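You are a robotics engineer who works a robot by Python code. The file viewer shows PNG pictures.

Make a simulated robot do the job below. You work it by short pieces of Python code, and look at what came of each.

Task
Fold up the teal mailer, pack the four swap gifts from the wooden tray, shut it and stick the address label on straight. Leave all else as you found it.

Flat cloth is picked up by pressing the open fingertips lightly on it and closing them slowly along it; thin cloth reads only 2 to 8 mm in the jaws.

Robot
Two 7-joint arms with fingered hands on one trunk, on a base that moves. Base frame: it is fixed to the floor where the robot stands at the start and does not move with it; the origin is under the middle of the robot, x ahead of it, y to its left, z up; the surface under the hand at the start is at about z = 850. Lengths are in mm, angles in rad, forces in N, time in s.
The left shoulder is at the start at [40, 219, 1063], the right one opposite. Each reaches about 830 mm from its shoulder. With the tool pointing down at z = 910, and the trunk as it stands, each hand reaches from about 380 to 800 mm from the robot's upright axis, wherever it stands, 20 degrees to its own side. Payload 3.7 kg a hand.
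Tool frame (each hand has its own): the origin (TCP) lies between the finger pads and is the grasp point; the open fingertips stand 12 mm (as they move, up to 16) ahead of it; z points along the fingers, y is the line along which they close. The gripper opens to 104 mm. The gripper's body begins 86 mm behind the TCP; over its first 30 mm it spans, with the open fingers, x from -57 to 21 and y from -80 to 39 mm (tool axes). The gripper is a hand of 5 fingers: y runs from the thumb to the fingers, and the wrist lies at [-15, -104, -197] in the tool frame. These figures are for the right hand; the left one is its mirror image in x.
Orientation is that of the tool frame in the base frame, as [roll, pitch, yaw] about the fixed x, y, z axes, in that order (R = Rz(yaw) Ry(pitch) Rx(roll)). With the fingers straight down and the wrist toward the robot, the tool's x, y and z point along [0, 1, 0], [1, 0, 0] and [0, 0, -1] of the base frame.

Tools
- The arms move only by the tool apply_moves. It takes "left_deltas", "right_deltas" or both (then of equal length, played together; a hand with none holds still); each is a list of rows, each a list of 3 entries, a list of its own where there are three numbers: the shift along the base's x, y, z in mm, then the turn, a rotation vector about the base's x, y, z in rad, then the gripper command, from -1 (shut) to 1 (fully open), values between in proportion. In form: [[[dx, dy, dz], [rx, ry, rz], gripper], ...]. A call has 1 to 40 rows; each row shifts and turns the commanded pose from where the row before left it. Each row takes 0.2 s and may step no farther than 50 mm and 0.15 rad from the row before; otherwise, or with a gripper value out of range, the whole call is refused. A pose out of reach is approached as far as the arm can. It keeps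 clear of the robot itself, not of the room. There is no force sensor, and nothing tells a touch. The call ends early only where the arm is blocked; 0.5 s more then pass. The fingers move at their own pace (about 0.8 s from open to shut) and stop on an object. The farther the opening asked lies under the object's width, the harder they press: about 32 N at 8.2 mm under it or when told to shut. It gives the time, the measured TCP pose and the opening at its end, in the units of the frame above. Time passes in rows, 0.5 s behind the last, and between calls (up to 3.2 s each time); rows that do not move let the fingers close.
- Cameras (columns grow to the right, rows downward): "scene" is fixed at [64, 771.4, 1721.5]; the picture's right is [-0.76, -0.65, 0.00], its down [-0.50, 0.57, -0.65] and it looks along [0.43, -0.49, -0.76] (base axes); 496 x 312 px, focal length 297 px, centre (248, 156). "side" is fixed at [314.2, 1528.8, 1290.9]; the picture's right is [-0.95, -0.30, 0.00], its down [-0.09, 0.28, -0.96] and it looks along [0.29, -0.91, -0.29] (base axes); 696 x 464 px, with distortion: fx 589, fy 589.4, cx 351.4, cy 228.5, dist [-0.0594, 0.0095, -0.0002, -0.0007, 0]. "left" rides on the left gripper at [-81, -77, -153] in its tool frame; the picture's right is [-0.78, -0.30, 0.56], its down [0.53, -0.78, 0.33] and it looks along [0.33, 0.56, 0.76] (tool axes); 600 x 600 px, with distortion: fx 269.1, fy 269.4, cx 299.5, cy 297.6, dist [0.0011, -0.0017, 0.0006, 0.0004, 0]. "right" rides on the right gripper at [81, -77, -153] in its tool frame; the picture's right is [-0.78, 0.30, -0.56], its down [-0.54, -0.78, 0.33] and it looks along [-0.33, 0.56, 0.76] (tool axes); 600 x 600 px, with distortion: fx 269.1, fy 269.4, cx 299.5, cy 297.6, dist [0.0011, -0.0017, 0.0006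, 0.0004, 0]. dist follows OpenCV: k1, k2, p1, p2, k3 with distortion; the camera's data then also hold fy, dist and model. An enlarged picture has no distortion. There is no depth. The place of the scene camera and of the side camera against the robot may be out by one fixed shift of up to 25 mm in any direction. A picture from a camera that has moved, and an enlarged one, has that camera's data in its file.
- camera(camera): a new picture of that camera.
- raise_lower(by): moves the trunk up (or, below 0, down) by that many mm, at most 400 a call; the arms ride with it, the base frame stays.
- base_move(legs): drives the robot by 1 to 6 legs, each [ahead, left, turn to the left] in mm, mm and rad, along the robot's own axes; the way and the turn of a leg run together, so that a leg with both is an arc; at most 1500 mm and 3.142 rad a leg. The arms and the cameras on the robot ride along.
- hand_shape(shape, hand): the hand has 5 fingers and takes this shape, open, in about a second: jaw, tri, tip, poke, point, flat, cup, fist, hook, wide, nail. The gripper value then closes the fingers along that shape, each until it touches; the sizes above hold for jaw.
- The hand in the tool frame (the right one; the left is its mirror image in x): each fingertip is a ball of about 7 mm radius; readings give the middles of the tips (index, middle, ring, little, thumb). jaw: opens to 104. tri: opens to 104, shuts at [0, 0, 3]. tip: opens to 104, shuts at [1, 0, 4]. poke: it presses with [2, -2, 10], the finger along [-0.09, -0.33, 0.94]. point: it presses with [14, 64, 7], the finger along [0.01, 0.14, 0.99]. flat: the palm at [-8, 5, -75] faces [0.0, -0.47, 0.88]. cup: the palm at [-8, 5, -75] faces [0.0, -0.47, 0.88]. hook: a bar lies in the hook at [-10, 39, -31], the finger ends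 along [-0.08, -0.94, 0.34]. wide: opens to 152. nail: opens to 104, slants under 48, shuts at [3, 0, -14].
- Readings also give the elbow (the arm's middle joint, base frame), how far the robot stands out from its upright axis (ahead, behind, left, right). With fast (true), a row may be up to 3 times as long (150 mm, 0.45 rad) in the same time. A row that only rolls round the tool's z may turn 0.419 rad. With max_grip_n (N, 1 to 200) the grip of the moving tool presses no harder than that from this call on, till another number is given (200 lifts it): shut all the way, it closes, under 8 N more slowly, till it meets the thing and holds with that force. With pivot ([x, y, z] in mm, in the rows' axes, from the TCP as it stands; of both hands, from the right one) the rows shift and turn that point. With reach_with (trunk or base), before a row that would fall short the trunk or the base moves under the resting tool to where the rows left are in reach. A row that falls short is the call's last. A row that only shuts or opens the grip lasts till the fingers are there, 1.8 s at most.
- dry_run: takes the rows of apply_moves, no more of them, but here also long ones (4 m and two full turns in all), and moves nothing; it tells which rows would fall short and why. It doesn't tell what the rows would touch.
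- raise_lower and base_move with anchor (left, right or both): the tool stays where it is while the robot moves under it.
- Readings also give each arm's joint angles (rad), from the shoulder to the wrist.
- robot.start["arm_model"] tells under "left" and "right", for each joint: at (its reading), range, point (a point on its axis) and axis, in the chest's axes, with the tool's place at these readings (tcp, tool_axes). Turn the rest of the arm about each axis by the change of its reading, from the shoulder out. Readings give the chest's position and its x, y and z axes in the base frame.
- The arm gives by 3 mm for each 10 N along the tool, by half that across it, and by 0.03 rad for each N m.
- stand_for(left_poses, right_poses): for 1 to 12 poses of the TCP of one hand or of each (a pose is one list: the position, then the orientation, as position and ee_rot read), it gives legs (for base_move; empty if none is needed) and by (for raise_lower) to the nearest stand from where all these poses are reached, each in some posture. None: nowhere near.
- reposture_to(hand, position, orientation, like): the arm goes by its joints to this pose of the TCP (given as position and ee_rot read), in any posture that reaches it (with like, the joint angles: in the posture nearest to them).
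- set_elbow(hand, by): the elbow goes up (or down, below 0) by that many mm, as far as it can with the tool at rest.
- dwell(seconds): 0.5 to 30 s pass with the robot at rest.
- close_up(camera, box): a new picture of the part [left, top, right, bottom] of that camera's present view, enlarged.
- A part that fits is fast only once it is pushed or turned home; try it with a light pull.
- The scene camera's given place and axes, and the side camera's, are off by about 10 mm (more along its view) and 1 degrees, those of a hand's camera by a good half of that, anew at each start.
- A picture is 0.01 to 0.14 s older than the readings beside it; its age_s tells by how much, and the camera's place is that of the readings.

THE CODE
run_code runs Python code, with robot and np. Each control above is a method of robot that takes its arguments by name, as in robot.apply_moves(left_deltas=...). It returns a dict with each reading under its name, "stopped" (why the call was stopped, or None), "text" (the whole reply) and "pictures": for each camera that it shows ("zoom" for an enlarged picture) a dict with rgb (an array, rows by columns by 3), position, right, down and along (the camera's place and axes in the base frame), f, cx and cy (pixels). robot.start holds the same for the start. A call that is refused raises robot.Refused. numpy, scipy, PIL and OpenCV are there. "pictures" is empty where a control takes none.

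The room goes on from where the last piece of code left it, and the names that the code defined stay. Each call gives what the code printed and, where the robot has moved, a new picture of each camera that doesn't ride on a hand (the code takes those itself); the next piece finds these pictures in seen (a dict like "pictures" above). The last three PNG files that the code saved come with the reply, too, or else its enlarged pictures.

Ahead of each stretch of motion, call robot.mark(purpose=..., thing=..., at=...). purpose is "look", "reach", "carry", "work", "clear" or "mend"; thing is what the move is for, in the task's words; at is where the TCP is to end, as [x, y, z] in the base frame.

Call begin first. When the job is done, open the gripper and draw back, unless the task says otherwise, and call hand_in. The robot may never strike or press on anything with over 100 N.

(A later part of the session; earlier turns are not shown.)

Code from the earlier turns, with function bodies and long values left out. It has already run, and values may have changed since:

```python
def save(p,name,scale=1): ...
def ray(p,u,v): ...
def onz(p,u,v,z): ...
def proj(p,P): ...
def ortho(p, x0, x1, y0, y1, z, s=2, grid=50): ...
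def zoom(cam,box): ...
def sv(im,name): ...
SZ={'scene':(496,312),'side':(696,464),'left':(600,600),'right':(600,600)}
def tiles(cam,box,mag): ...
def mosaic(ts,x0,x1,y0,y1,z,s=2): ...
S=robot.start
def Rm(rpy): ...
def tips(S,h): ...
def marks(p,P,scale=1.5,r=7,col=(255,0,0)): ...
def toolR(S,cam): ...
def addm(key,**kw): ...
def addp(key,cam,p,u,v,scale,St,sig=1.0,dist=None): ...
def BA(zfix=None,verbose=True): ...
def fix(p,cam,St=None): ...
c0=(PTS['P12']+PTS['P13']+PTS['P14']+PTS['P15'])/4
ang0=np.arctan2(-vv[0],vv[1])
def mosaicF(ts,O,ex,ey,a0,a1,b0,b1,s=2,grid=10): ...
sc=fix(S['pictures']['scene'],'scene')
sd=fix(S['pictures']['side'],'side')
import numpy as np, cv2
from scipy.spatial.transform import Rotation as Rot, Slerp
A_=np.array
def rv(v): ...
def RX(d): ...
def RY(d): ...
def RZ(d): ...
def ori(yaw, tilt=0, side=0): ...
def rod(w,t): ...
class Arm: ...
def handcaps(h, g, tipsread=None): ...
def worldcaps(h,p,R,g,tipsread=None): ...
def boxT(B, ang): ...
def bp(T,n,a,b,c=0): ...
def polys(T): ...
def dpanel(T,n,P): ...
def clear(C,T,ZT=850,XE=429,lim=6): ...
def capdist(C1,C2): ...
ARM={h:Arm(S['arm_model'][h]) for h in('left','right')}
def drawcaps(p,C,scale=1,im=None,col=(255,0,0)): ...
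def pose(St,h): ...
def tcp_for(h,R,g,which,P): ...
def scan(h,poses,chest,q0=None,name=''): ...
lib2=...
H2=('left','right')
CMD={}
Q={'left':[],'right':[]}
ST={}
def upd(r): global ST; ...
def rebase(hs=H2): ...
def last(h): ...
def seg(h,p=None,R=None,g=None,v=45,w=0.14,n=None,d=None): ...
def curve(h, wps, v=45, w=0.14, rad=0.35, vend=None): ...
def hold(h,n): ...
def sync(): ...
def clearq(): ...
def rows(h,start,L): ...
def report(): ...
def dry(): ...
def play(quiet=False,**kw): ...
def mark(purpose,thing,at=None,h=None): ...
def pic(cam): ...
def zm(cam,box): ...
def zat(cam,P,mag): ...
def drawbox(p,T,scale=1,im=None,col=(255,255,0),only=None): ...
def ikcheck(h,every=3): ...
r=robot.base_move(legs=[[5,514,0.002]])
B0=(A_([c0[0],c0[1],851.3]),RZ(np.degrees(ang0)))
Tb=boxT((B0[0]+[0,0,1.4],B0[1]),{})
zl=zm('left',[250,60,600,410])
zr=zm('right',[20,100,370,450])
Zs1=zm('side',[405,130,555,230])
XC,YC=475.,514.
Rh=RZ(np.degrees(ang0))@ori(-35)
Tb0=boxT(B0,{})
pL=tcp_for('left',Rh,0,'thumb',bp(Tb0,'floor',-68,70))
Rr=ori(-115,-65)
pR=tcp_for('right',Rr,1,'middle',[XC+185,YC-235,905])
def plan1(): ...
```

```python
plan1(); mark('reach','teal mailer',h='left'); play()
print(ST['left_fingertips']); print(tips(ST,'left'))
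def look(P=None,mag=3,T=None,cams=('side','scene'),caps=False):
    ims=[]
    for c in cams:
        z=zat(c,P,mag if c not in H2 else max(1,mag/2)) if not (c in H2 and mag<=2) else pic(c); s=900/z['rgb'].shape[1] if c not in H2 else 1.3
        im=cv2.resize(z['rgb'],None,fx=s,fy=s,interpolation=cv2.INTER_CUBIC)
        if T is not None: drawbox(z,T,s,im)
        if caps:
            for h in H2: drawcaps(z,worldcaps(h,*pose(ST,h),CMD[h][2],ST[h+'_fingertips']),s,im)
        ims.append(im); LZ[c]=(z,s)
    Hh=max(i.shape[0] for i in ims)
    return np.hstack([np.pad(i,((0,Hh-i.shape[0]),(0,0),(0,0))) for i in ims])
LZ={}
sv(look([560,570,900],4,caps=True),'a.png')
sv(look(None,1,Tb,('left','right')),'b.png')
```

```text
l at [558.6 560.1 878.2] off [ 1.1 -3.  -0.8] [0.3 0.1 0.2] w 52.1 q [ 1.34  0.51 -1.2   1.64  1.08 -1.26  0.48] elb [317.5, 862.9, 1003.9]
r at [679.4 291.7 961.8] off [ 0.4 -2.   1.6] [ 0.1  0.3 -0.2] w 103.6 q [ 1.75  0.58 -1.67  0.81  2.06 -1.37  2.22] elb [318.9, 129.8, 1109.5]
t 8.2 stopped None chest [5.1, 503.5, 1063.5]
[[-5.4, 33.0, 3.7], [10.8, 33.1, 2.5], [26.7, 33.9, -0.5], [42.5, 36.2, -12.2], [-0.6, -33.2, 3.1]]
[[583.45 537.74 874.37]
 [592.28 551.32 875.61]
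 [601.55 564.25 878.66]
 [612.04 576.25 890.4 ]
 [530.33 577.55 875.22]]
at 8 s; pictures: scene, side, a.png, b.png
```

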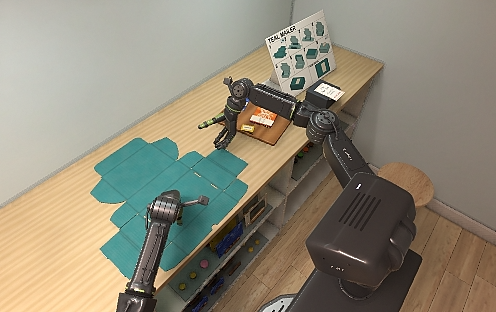

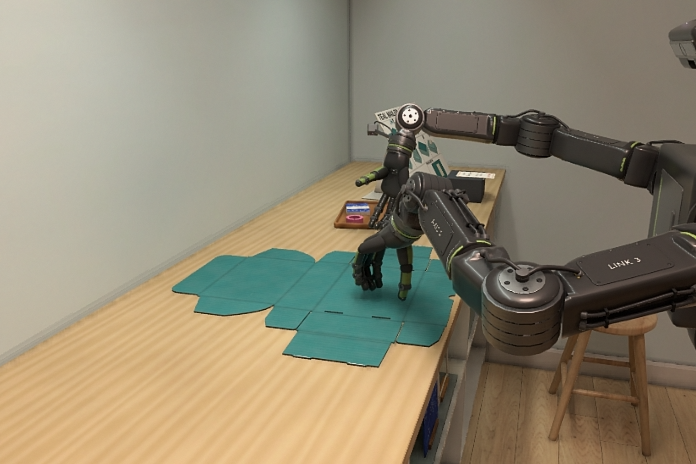

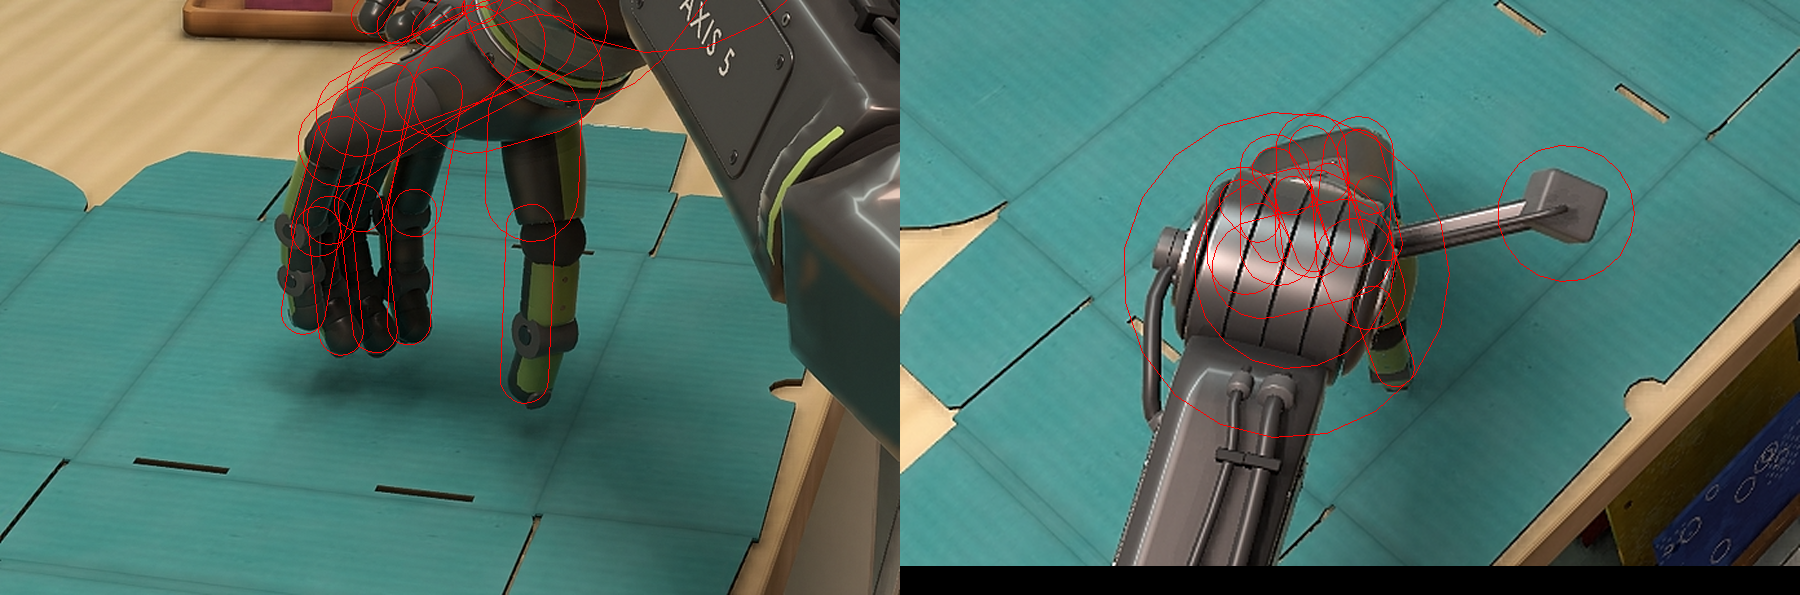

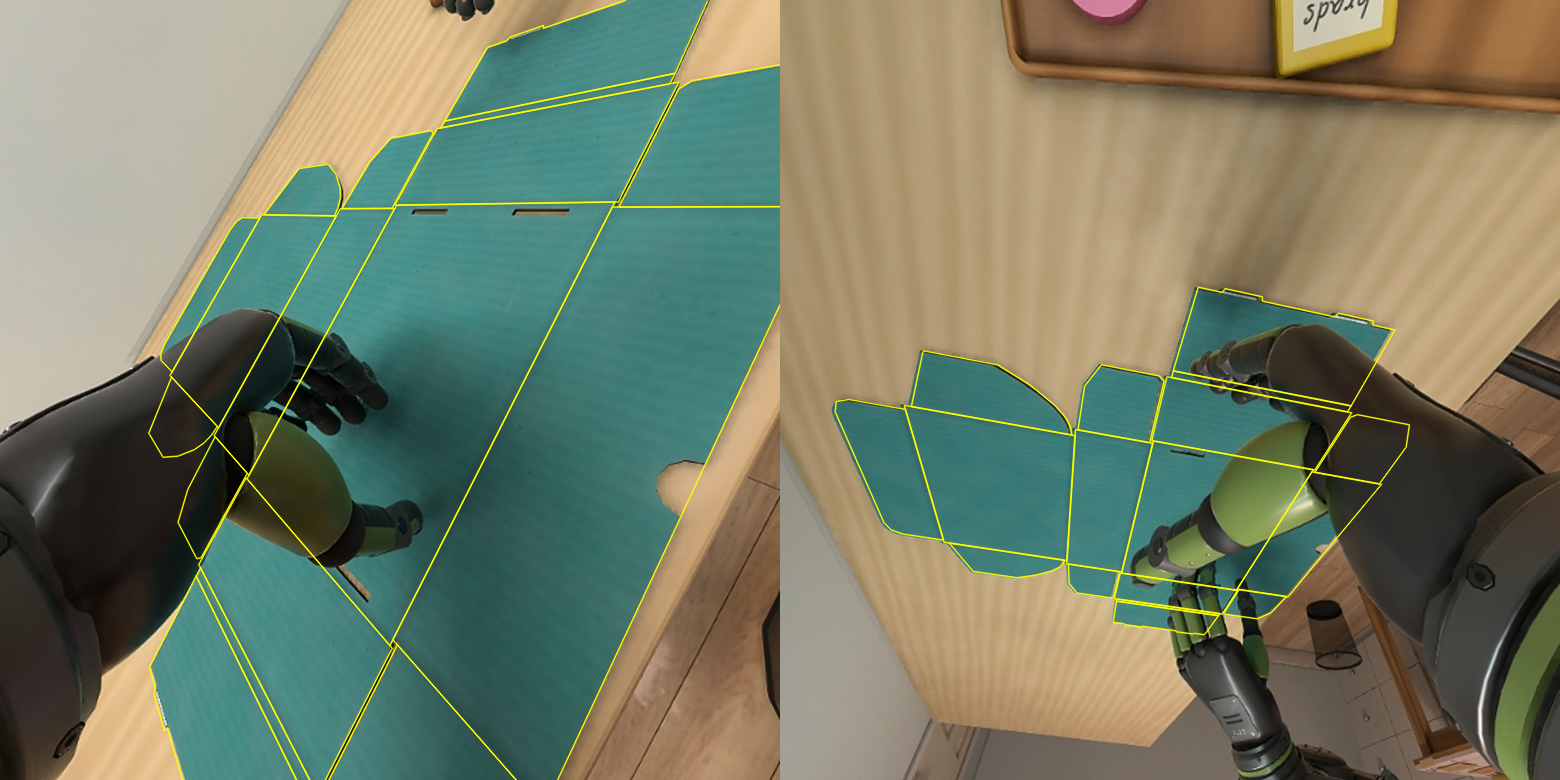

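```python
seg('left',d=[-1,2,-10],n=1); seg('left',d=[0,0,-6.5],n=2); mark('reach','teal mailer',h='left'); play()
print(ST['left_fingertips']); print(tips(ST,'left'))
sv(look([560,570,870],6),'a.png')
```

```text
l at [556.1 563.  864.1] off [-0.4 -2.1  1.6] [ 0.1 -0.   0.1] w 51.6 q [ 1.31  0.53 -1.21  1.65  1.06 -1.23  0.48] elb [313.3, 871.2, 998.9]
r at [679.5 291.5 961.8] off [ 0.5 -2.2  1.6] [ 0.1  0.3 -0.2] w 103.6 q [ 1.75  0.58 -1.67  0.8   2.06 -1.37  2.22] elb [318.9, 129.8, 1109.5]
t 9.0 stopped None chest [5.1, 503.5, 1063.6]
[[-5.4, 33.0, 3.7], [10.8, 33.1, 2.5], [26.7, 33.9, -0.5], [42.5, 36.2, -12.2], [-0.6, -33.2, 3.1]]
[[580.93 540.61 860.38]
 [589.78 554.17 861.59]
 [599.06 567.11 864.61]
 [609.54 579.14 876.32]
 [527.86 580.46 861.02]]
at 9 s; pictures: scene, side, a.png
```

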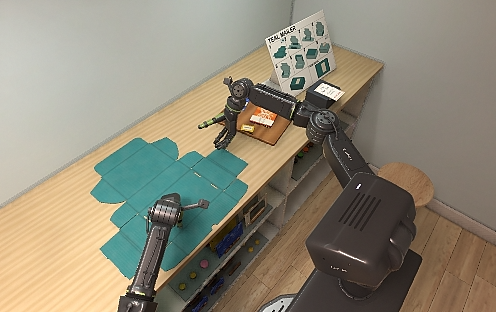

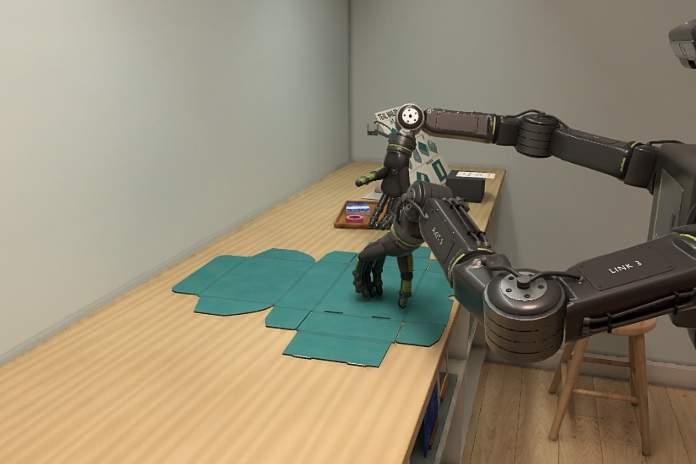

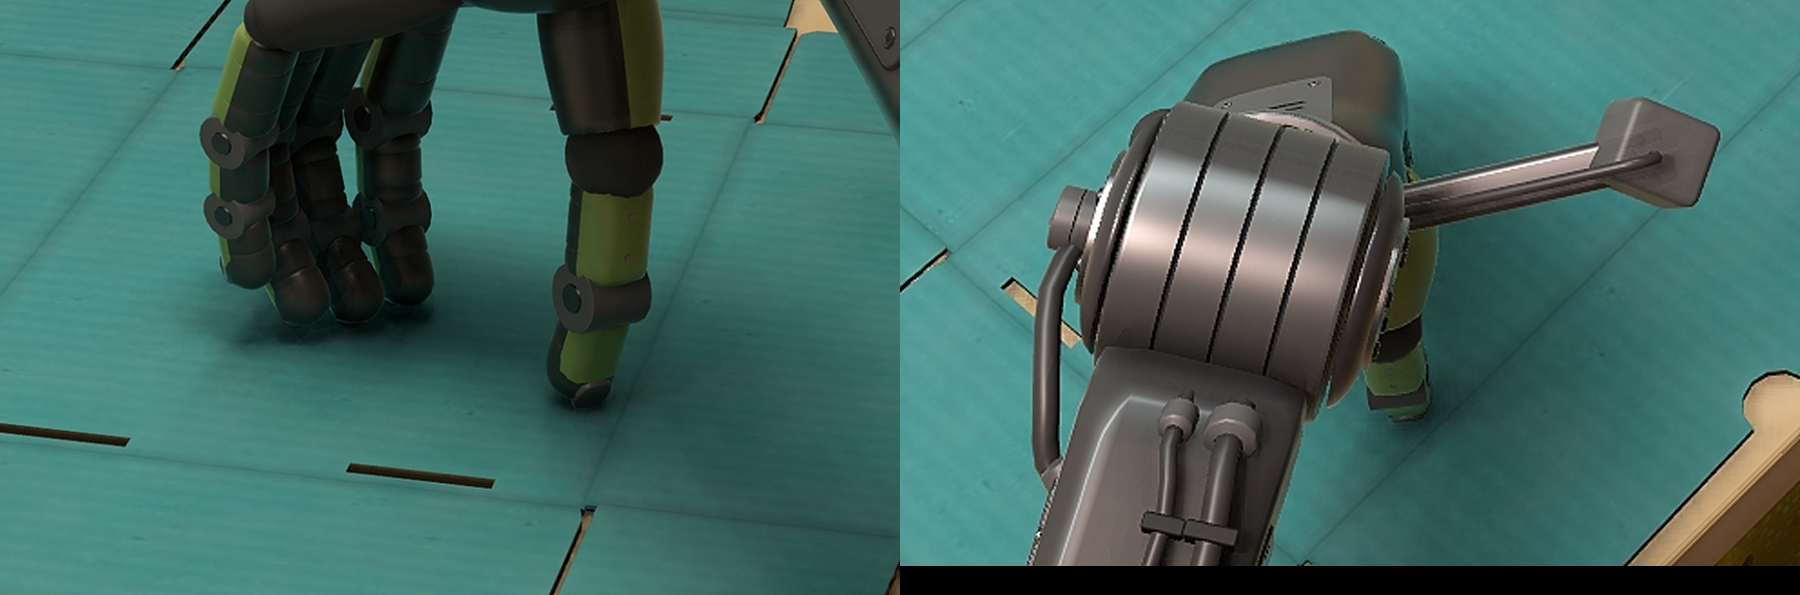

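```python
seg('left',d=[0,0,-1],n=1); seg('left',d=[-30,0,0],n=3); mark('work','teal mailer',at=last('left')[0]+[-95,0,0]); play()
Tn=boxT((B0[0]+[-30,0,1.4],B0[1]),{})
sv(look(None,1,Tn,('left','right')),'a.png')
```

```text
l at [527.9 564.5 864.4] off [ 1.4 -0.6  2.9] [-0.  -0.1  0.1] w 52.0 q [ 1.29  0.57 -1.21  1.78  1.03 -1.27  0.57] elb [303.7, 882.8, 994.7]
r at [679.5 291.4 961.8] off [ 0.5 -2.3  1.6] [ 0.1  0.3 -0.2] w 103.6 q [ 1.75  0.58 -1.67  0.8   2.06 -1.37  2.22] elb [318.9, 129.8, 1109.5]
t 10.3 stopped None chest [4.9, 503.6, 1063.5]
at 10 s; pictures: scene, side, a.png
```

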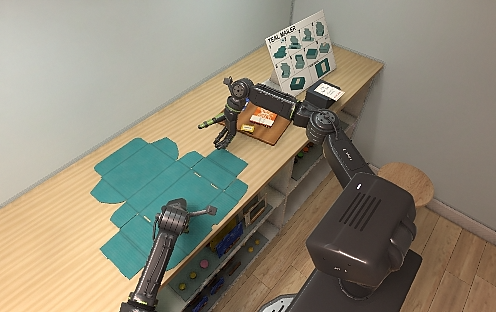

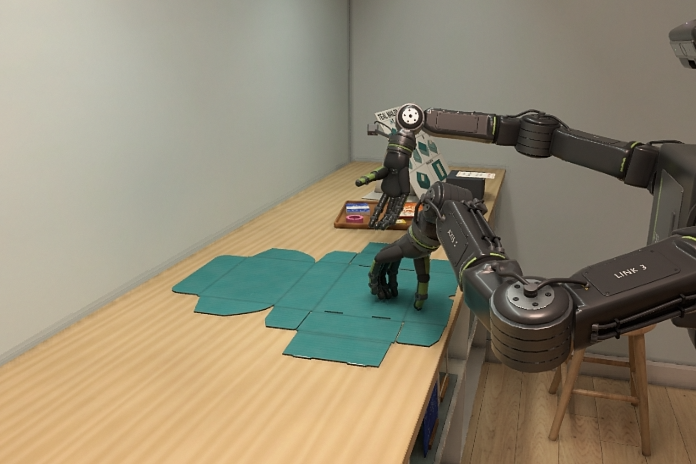

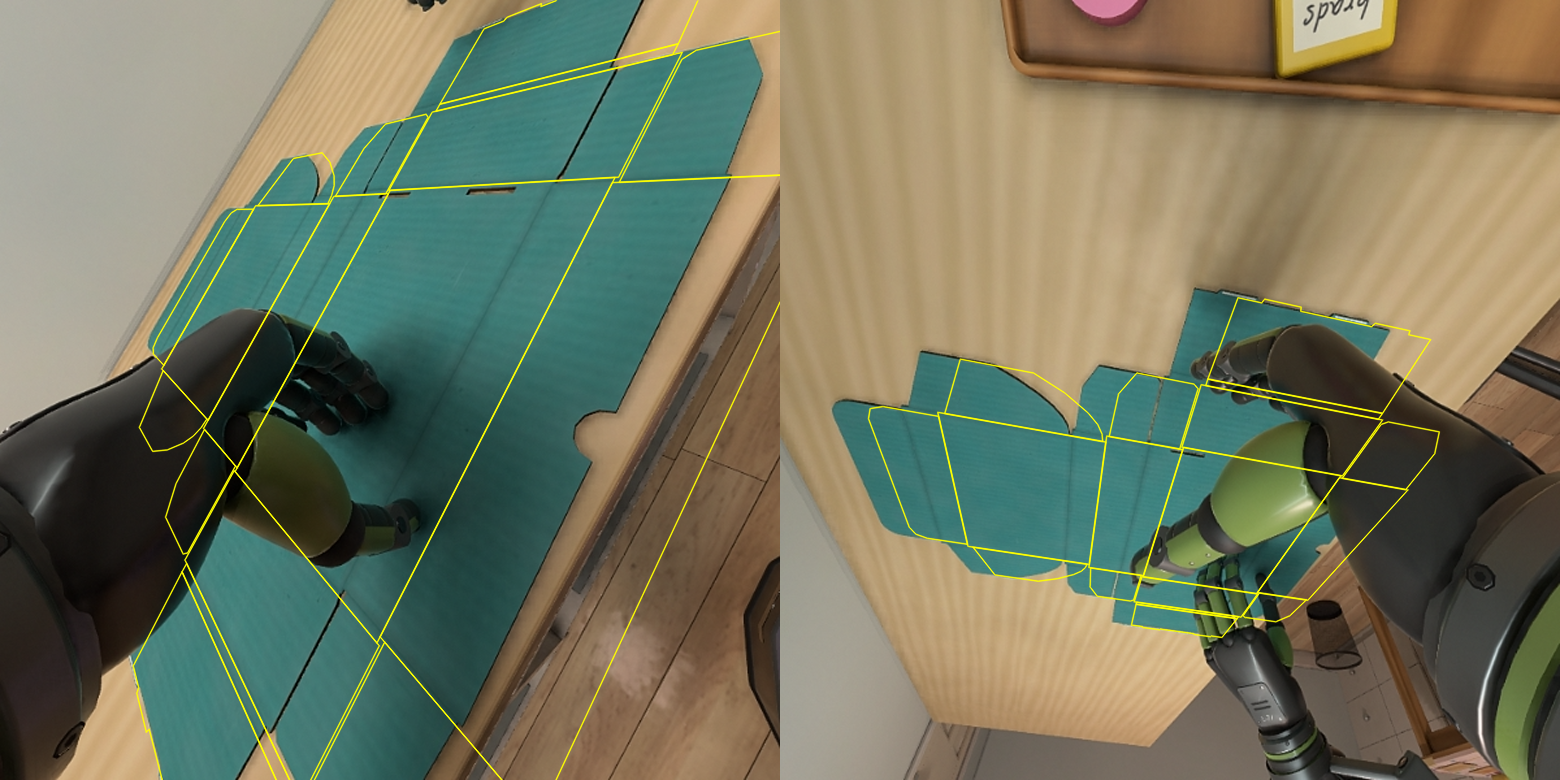

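```python
tL=A_(S['left_fingertips'])
from scipy.optimize import brentq
f=lambda t:(ori(-20,t,16)@(tL[0]-tL[4]))[2]
tl_=brentq(f,-10,10); Rh=RZ(np.degrees(ang0))@ori(-20,tl_,16); print(tl_,(tL@Rh.T).round(1))
pL=bp(Tb0,'floor',-68,55)-Rh@tL[4]; pL[2]=(852+7.3)-(Rh@tL[4])[2]
print(pL,pL+tL@Rh.T)
curve('left',[(last('left')[0]+[12,-2,12],None,0.3),(pL+[0,1,14],Rh,1)],v=25)
seg('left',pL+[0,1,5],n=1); seg('left',pL+[0,1,-3],n=2)
ikcheck('left'); mark('mend','teal mailer',h='left'); play()
print(ST['left_fingertips']); print(tips(ST,'left'))
sv(look([570,560,875],5),'a.png')
```

```text
1.346366195732236 [[ 53.6 -22.7  -3.2]
 [ 59.9  -7.    0.4]
 [ 64.5   7.    8.9]
 [ 64.6  16.7  31.5]
 [-55.8  17.7  -3.2]]
[585.67 548.58 862.53] [[639.28 525.87 859.3 ]
 [645.62 541.54 862.92]
 [650.15 555.56 871.41]
 [650.22 565.32 893.99]
 [529.88 566.3  859.3 ]]
0 [542. 562. 874.] [ 1.33  0.54 -1.22  1.72  1.04 -1.28  0.56] err 0 0.00 elb [ 315.  872. 1004.] wr [ 459.  625. 1071.]
3 [586. 550. 877.] [ 1.47  0.33 -1.42  1.55  0.8  -1.44  0.8 ] err 0 0.00 elb [ 346.  809. 1036.] wr [ 470.  545. 1068.]
6 [586. 550. 860.] [ 1.48  0.33 -1.48  1.55  0.8  -1.39  0.84] err 0 0.00 elb [ 345.  811. 1037.] wr [ 470.  545. 1051.]
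l at [586.6 546.4 862.1] off [ 0.9 -3.2  2.6] [0.3 0.1 0.1] w 94.3 q [ 1.42  0.32 -1.38  1.55  0.74 -1.46  0.78] elb [346.0, 806.7, 1015.2]
r at [679.7 290.  961. ] off [ 0.7 -3.7  0.8] [ 0.1  0.3 -0.2] w 103.6 q [ 1.75  0.58 -1.66  0.8   2.06 -1.38  2.22] elb [319.3, 131.6, 1108.1]
t 12.0 stopped None chest [5.1, 502.6, 1059.4]
[[-5.9, 58.4, 2.7], [11.8, 58.6, 4.0], [27.3, 59.8, 0.3], [42.4, 57.2, -18.9], [-0.1, -59.7, 1.4]]
[[640.75 523.8  859.02]
 [646.19 540.29 862.71]
 [651.43 553.15 870.62]
 [651.33 562.78 893.21]
 [529.9  564.97 859.55]]
at 12 s; pictures: scene, side, a.png
```

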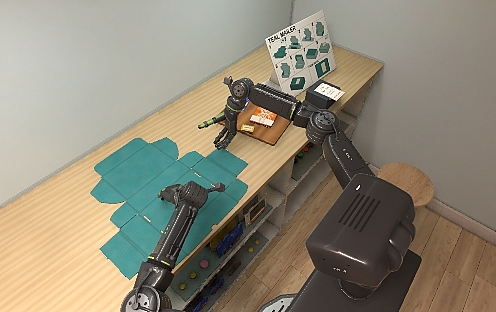

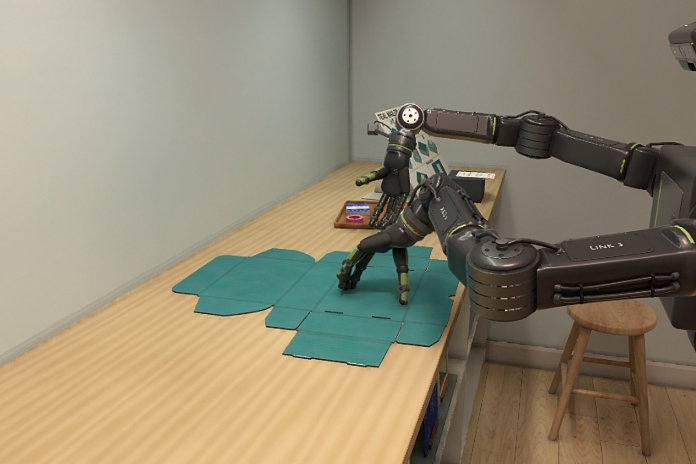

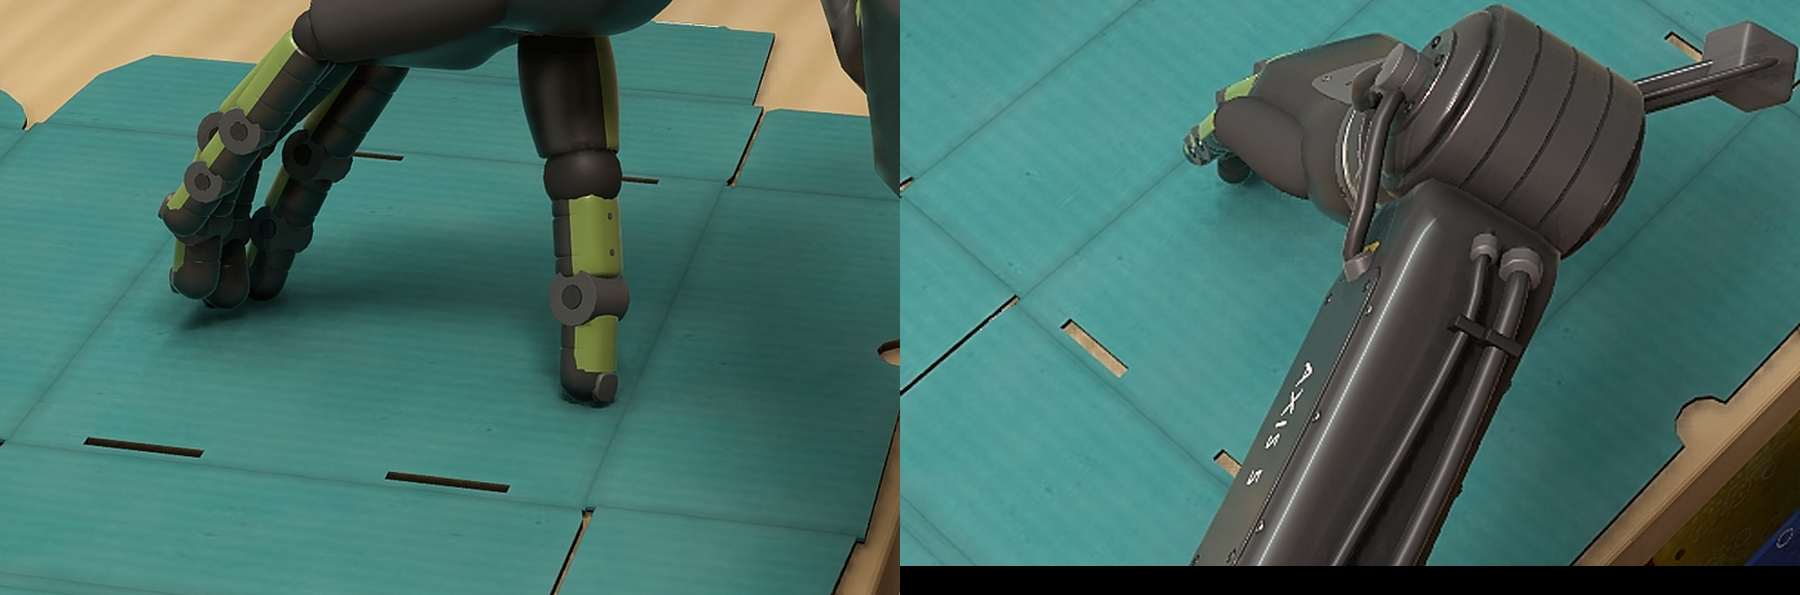

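```python
tp=tips(ST,'left')
z1=zat('side',tp[4],12); z2=zat('side',tp[0],12)
sv(np.hstack([marks(z1,tp,1.3),marks(z2,tp,1.3)]),'a.png')
z3=zat('left',tp[4],6); z4=zat('left',tp[0],6)
sv(np.hstack([marks(z3,tp,1.3),marks(z4,tp,1.3)]),'b.png')
```

```text
at 15 s; pictures: a.png, b.png
```

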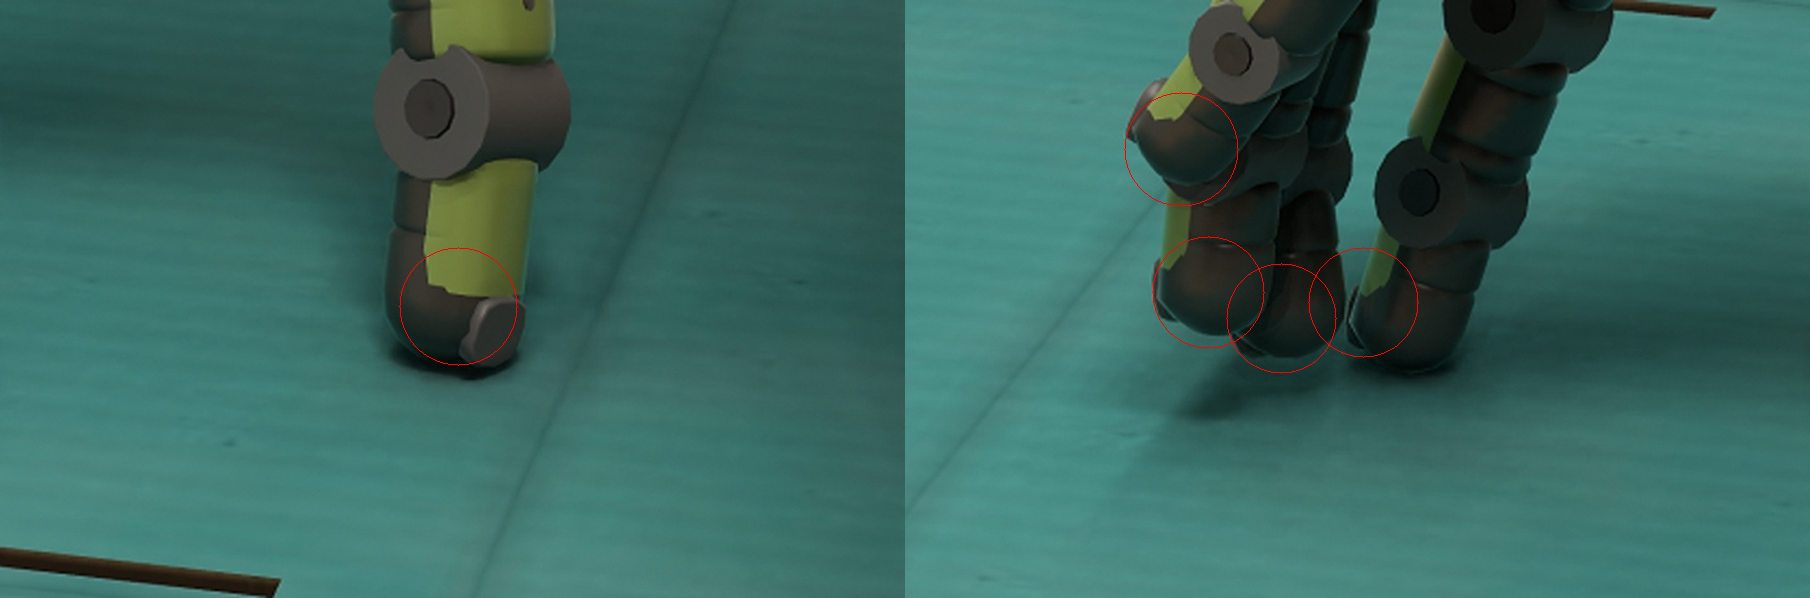

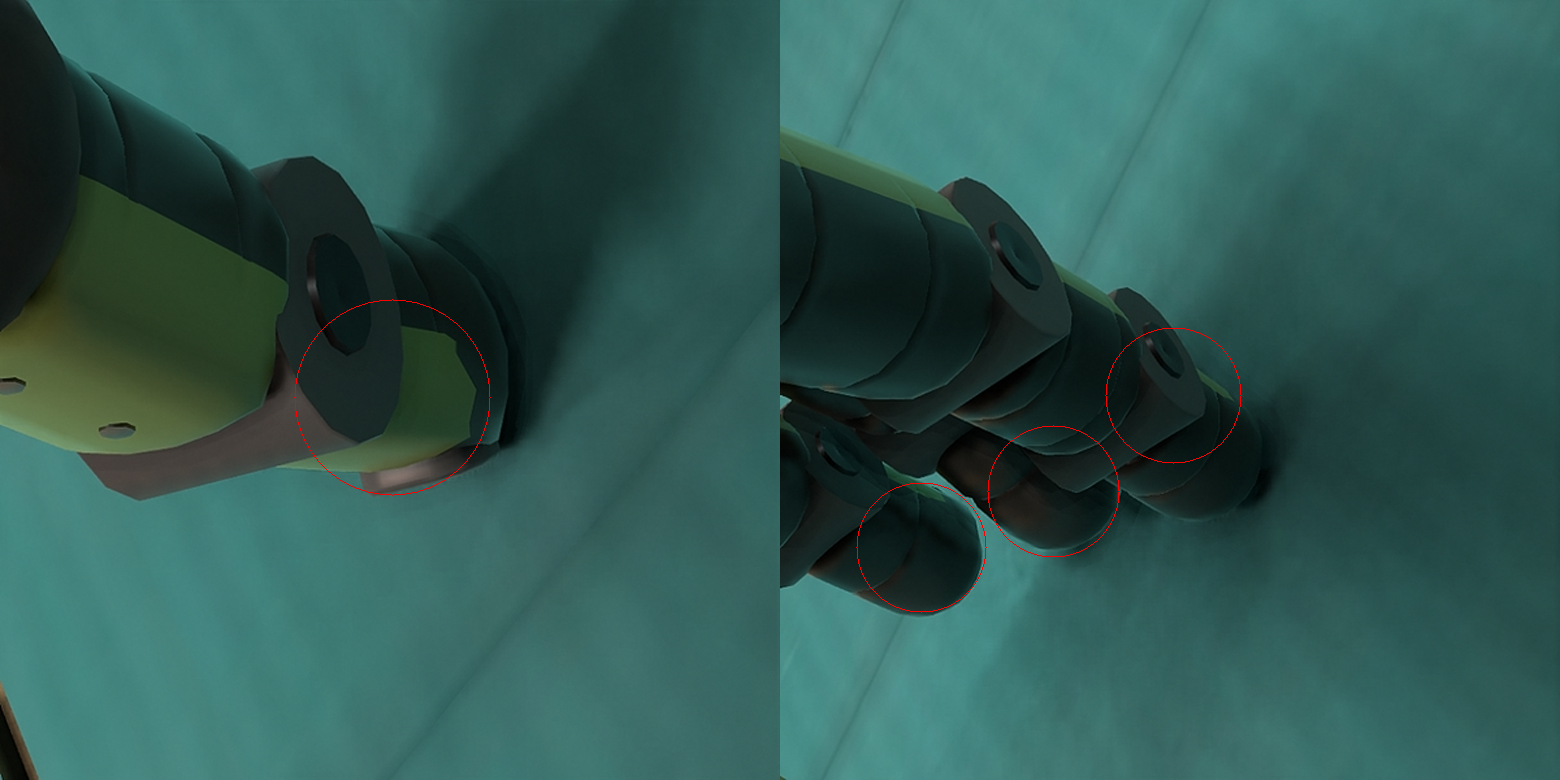

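```python
r=robot.camera(camera='side'); print(r['text'][:600])
def about(h,piv,Rr,d=(0,0,0),g=None,n=1):
    p,R,g0=last(h); w=Rot.from_matrix(Rr).as_rotvec()
    for i in range(1,n+1):
        Ri=rv(w*i/n); Q[h].append((A_(piv)+Ri@(p-A_(piv))+A_(d)*i/n,Ri@R,g0 if g is None else g0+(g-g0)*i/n))
p,R,_=CMD['left']; yh=R[:,1].copy(); yh[2]=0; yh/=np.linalg.norm(yh); axl=np.cross([0,0,1],yh)
about('left',p+R@tL[0],rv(axl*np.radians(1.8)),d=[-3,0,0.5])
print((last('left')[0]+tL@last('left')[1].T))
seg('left',d=[-24,0,0],n=3); mark('work','teal mailer',at=last('left')[0]+[-98,0,0]); play()
print(ST['left_fingertips'])
Tn=boxT((B0[0]+[-20,0,1.4],B0[1]),{})
sv(look(None,1,Tn,('left','right')),'a.png')
```

```text
taken
[[636.28 526.87 856.8 ]
 [642.73 542.5  860.38]
 [647.51 556.44 868.86]
 [648.26 565.99 891.53]
 [526.93 567.28 860.46]]
l at [561.2 548.6 866.1] off [ 2.4 -0.9  4.2] [-0.1 -0.7  0. ] w 95.2 q [ 1.41  0.34 -1.36  1.65  0.76 -1.53  0.83] elb [342.1, 812.3, 1013.1]
r at [679.8 290.  961. ] off [ 0.8 -3.7  0.8] [ 0.1  0.3 -0.2] w 103.6 q [ 1.75  0.58 -1.66  0.79  2.06 -1.38  2.22] elb [319.3, 131.6, 1108.1]
t 18.5 stopped None chest [4.9, 502.6, 1059.4]
[[-5.9, 49.8, 4.5], [11.8, 58.6, 4.0], [27.3, 59.8, 0.3], [42.4, 57.2, -18.9], [0.6, -59.2, 1.3]]
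at 19 s; pictures: scene, side, a.png
```

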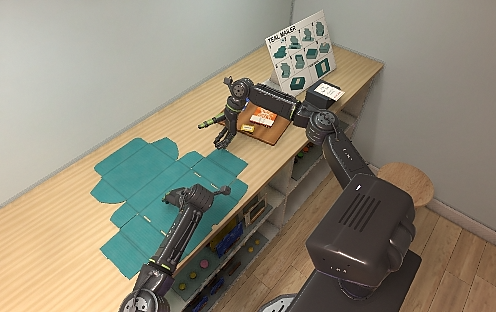

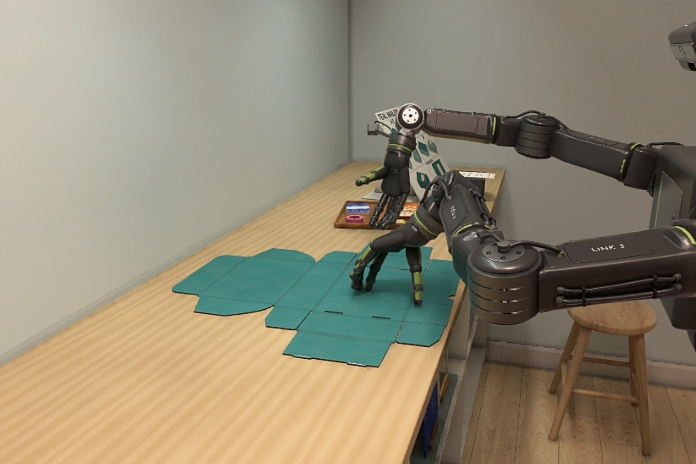

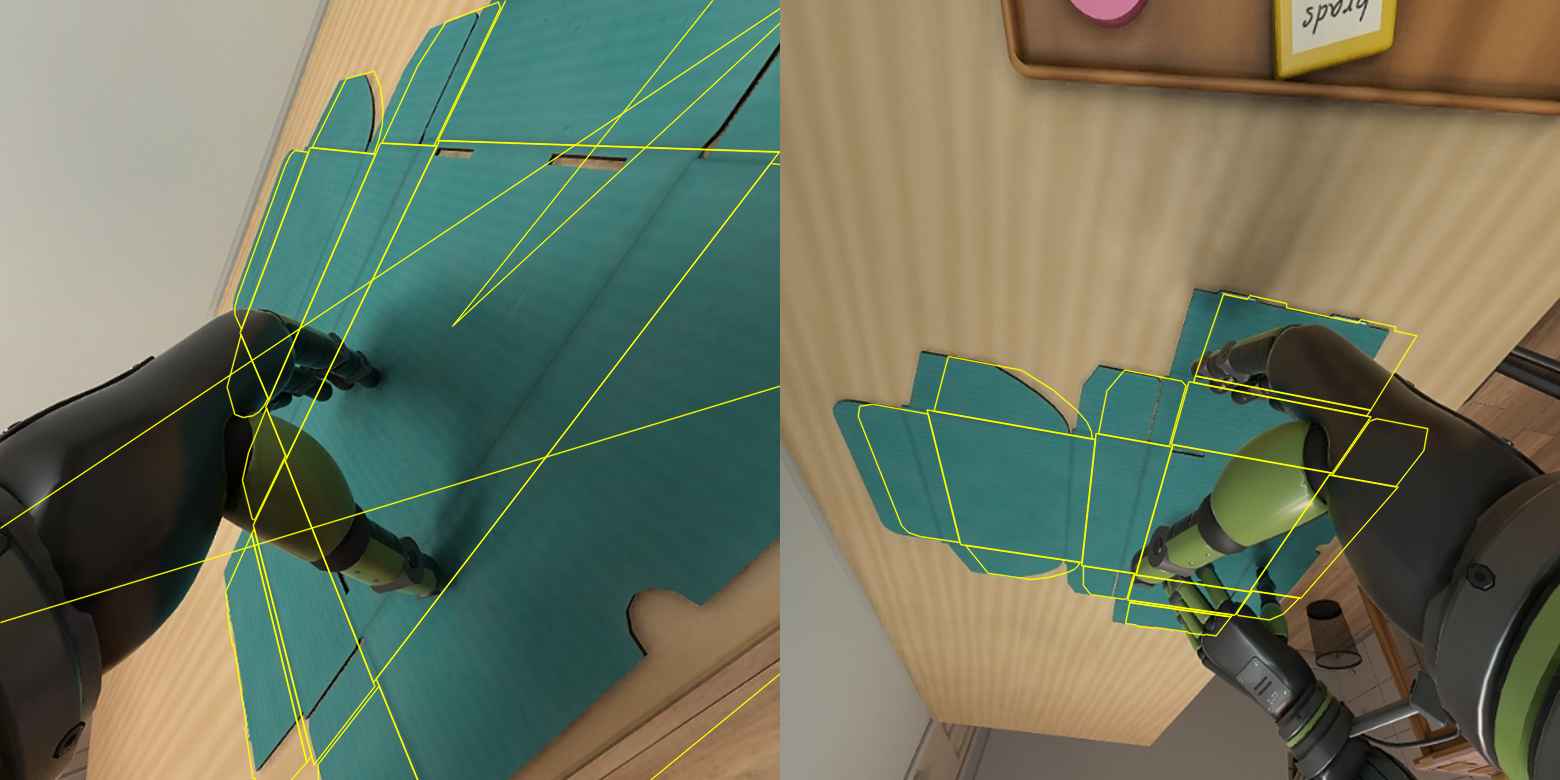

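```python
tR=A_(S['right_fingertips']); TP={'left':tL,'right':tR}
Rk=ori(0,12)
hk={'left':bp(Tb0,'floor',77.5,245),'right':bp(Tb0,'floor',77.5,-245)}
def thumb_pose(h,P,R): return A_(P,float)-R@TP[h][4]
pl=thumb_pose('left',[hk['left'][0]+20,hk['left'][1]+2,868],Rk); pr=thumb_pose('right',[hk['right'][0]+20,hk['right'][1]+3,868],Rk)
def plan():
    clearq()
    curve('left',[(last('left')[0]+[10,10,45],None,1),(pl+[-10,-10,35],Rk,1),(pl,Rk,1)],v=40,vend=15)
    curve('right',[(pr+[-50,0,55],ori(-25,0),1),(pr,Rk,1)],vend=15)
plan(); ikcheck('left'); ikcheck('right'); dry()
for h in H2: print(h,[clear(worldcaps(h,*w),Tb0,lim=12)[:1] for w in Q[h]])
clearq()
```

```text
0 [568. 559. 899.] [ 1.5   0.36 -1.37  1.62  0.86 -1.52  0.78] err 0 0.00 elb [ 343.  818. 1043.] wr [ 458.  553. 1094.]
3 [644. 648. 911.] [ 1.51  0.52 -1.35  1.44  0.89 -1.27  0.71] err 0 0.00 elb [ 324.  866. 1046.] wr [ 519.  653. 1097.]
6 [722. 739. 916.] [ 1.48  0.55 -1.27  1.09  0.95 -1.02  0.55] err 0 0.00 elb [ 319.  874. 1040.] wr [ 582.  753. 1089.]
8 [745. 764. 882.] [ 1.42  0.52 -1.25  0.92  0.97 -0.89  0.47] err 0 0.00 elb [ 323.  864. 1024.] wr [ 602.  779. 1053.]
0 [682. 292. 958.] [ 1.74  0.53 -1.62  0.72  1.97 -1.43  2.1 ] err 0 0.00 elb [ 329.  144. 1105.] wr [ 617.  185. 1144.]
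3 [689. 288. 953.] [ 1.74  0.38 -1.59  0.53  1.75 -1.51  1.71] err 0 0.00 elb [ 345.  187. 1110.] wr [ 634.  214. 1157.]
6 [697. 284. 948.] [ 1.75  0.3  -1.6   0.48  1.57 -1.48  1.39] err 0 0.00 elb [ 351.  211. 1113.] wr [ 639.  247. 1161.]
9 [705. 280. 943.] [ 1.75  0.32 -1.63  0.62  1.39 -1.39  1.18] err 0 0.00 elb [ 350.  206. 1113.] wr [ 632.  279. 1154.]
12 [715. 276. 934.] [ 1.73  0.38 -1.64  0.82  1.2  -1.27  1.  ] err 0 0.00 elb [ 346.  188. 1104.] wr [ 616.  299. 1133.]
15 [751. 275. 896.] [ 1.59  0.45 -1.55  0.88  1.09 -0.93  0.71] err 0 0.00 elb [ 342.  167. 1065.] wr [ 616.  273. 1074.]
16 [763. 275. 882.] [ 1.54  0.45 -1.51  0.83  1.11 -0.81  0.56] err 0 0.00 elb [ 342.  166. 1051.] wr [ 620.  260. 1053.]
17 rows: every row is in reach
left fingertips at the last pose, as now bent (base frame): [[796.0, 757.0, 888.0], [803.0, 774.0, 891.0], [803.0, 790.0, 895.0], [796.0, 806.0, 913.0], [687.0, 763.0, 870.0]]
right fingertips at the last pose, as now bent (base frame): [[819.0, 279.0, 892.0], [821.0, 262.0, 891.0], [820.0, 245.0, 895.0], [814.0, 230.0, 913.0], [705.0, 273.0, 869.0]]
left [[], [], [], [], [], [], [], [], [(np.float64(9.1), 'thumb', 'table')], [(np.float64(9.1), 'thumb', 'table')], [(np.float64(9.1), 'thumb', 'table')], [(np.float64(9.1), 'thumb', 'table')], [(np.float64(9.1), 'thumb', 'table')], [(np.float64(9.1), 'thumb', 'table')], [(np.float64(9.1), 'thumb', 'table')], [(np.float64(9.1), 'thumb', 'table')], [(np.float64(9.1), 'thumb', 'table')]]
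right [[], [], [], [], [], [], [], [], [], [], [], [], [], [], [], [], [(np.float64(9.3), 'thumb', 'table')]]
at 21 s; pictures: scene, side
```

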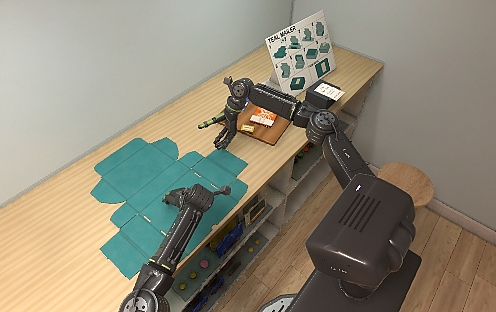

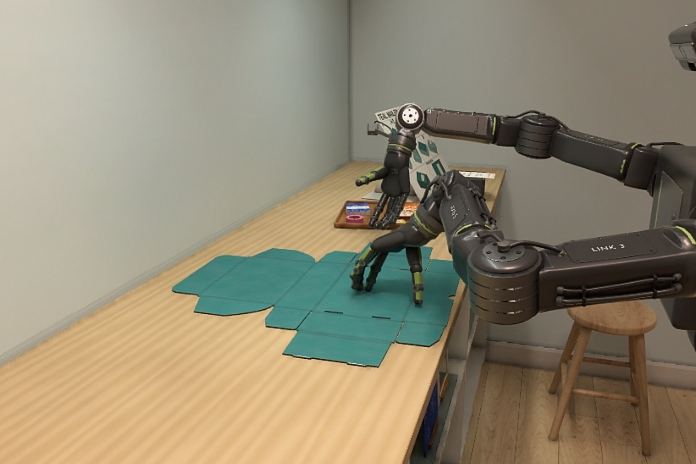

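```python
clearq()
curve('left',[(last('left')[0]+[10,10,40],None,1),(pl+[-10,-10,30],Rk,1),(pl,Rk,1)],v=24,vend=15)
curve('right',[(pr+[-50,0,55],ori(-25,0),1),(pr,Rk,1)],vend=15)
mark('reach','teal mailer',h='left'); play()
for h in H2: print(ST[h+'_fingertips'],tips(ST,h)[4])
sv(look(None,1,Tb,('left','right')),'a.png')
```

```text
l at [744.8 762.2 882.7] off [-0.5 -2.1  0.9] [ 0.1  0.2 -0. ] w 97.8 q [ 1.38  0.5  -1.16  0.95  0.89 -0.93  0.46] elb [321.3, 864.9, 1020.5]
r at [763.4 272.9 881.7] off [ 0.2 -1.8 -0.3] [ 0.2 -0.1  0.2] w 103.6 q [ 1.69  0.44 -1.93  0.85  1.39 -0.65  0.64] elb [338.3, 174.0, 1093.9]
t 25.1 stopped None chest [5.4, 503.6, 1063.9]
[[-5.8, 58.5, 3.2], [11.8, 58.6, 4.0], [27.3, 59.8, 0.3], [42.4, 57.2, -18.9], [0.6, -59.2, 1.3]] [687.13 762.87 869.29]
[[6.1, 57.8, 2.8], [-10.5, 58.3, 4.6], [-27.7, 59.1, 0.3], [-43.3, 57.0, -18.9], [0.1, -58.6, 1.9]] [706.51 272.82 867.54]
at 25 s; pictures: scene, side, a.png
```

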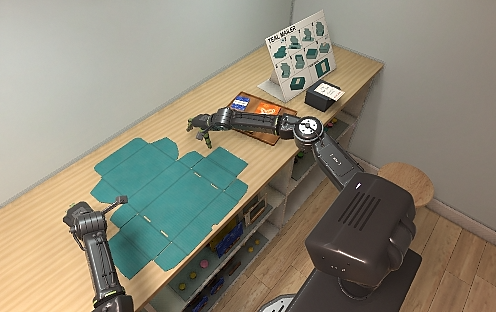

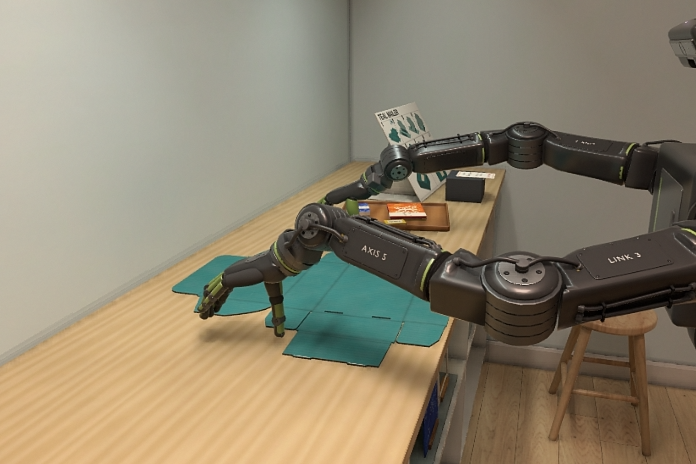

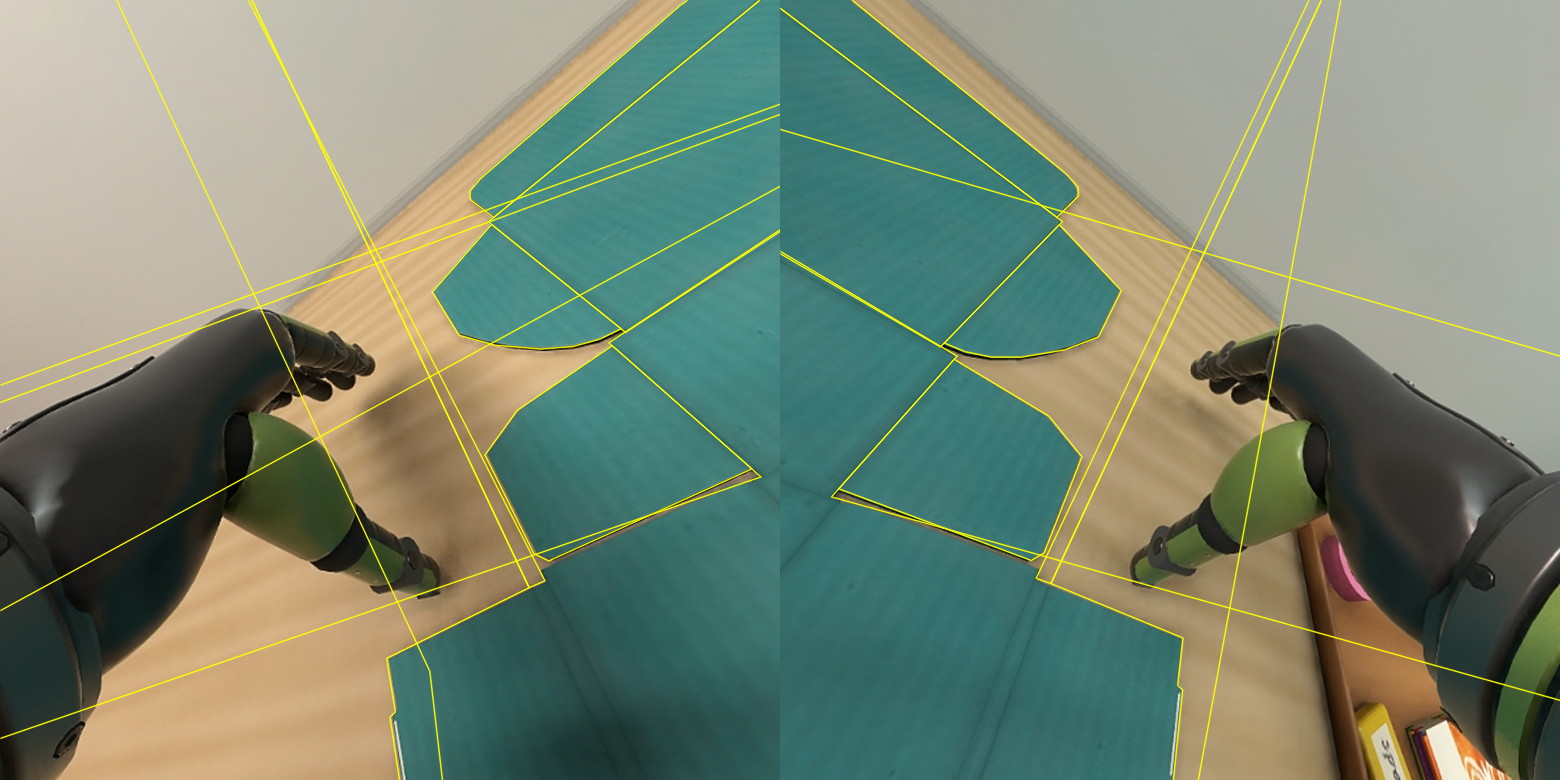

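```python
def drawbox(p,T,scale=1,im=None,col=(255,255,0),only=None):
    if im is None: im=cv2.resize(p['rgb'],None,fx=scale,fy=scale,interpolation=cv2.INTER_CUBIC)
    for n,V in polys(T).items():
        if only and n not in only: continue
        for a,b in zip(V,np.roll(V,-1,0)):
            P=a+(b-a)*np.linspace(0,1,16)[:,None]; D=P-p['position']; ok=(D@p['along'])/np.linalg.norm(D,axis=1)>0.45
            if ok.sum()>1: cv2.polylines(im,[(((proj(p,P[ok])+.5)*scale-.5)*16).astype(np.int32)],False,col,1,cv2.LINE_AA,4)
    return im
for h in H2:
    dz=855.0-tips(ST,h)[4][2]; seg(h,d=[-3,0,dz+4],n=1); seg(h,d=[-2,0,-4],n=1)
seg('left',d=[-28,-1,0],n=3); seg('right',d=[-36,-1,0],n=3)
mark('work','teal mailer',at=last('left')[0]+[-95,0,0]); play()
for h in H2: print(ST[h+'_fingertips'][4],tips(ST,h)[4])
Tn=boxT((B0[0]+[-26,0,1.],RZ(1.2)),{})
sv(look(None,1,Tn,('left','right')),'a.png')
```

```text
l at [712.9 760.9 870.3] off [ 0.6 -2.4  2.7] [-0.   0.2  0.1] w 98.3 q [ 1.32  0.61 -1.15  1.17  0.83 -0.99  0.58] elb [299.1, 892.5, 1000.2]
r at [720.8 272.1 870.6] off [-1.4 -1.6  1.1] [ 0.2 -0.1  0.1] w 97.1 q [ 1.78  0.57 -2.04  1.16  1.21 -0.65  0.93] elb [320.0, 133.7, 1112.9]
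t 26.8 stopped None chest [4.2, 503.8, 1063.0]
[0.6, -59.2, 1.3] [655.22 761.43 856.88]
[-0.4, -59.5, 1.4] [662.92 271.63 856.73]
at 27 s; pictures: scene, side, a.png
```

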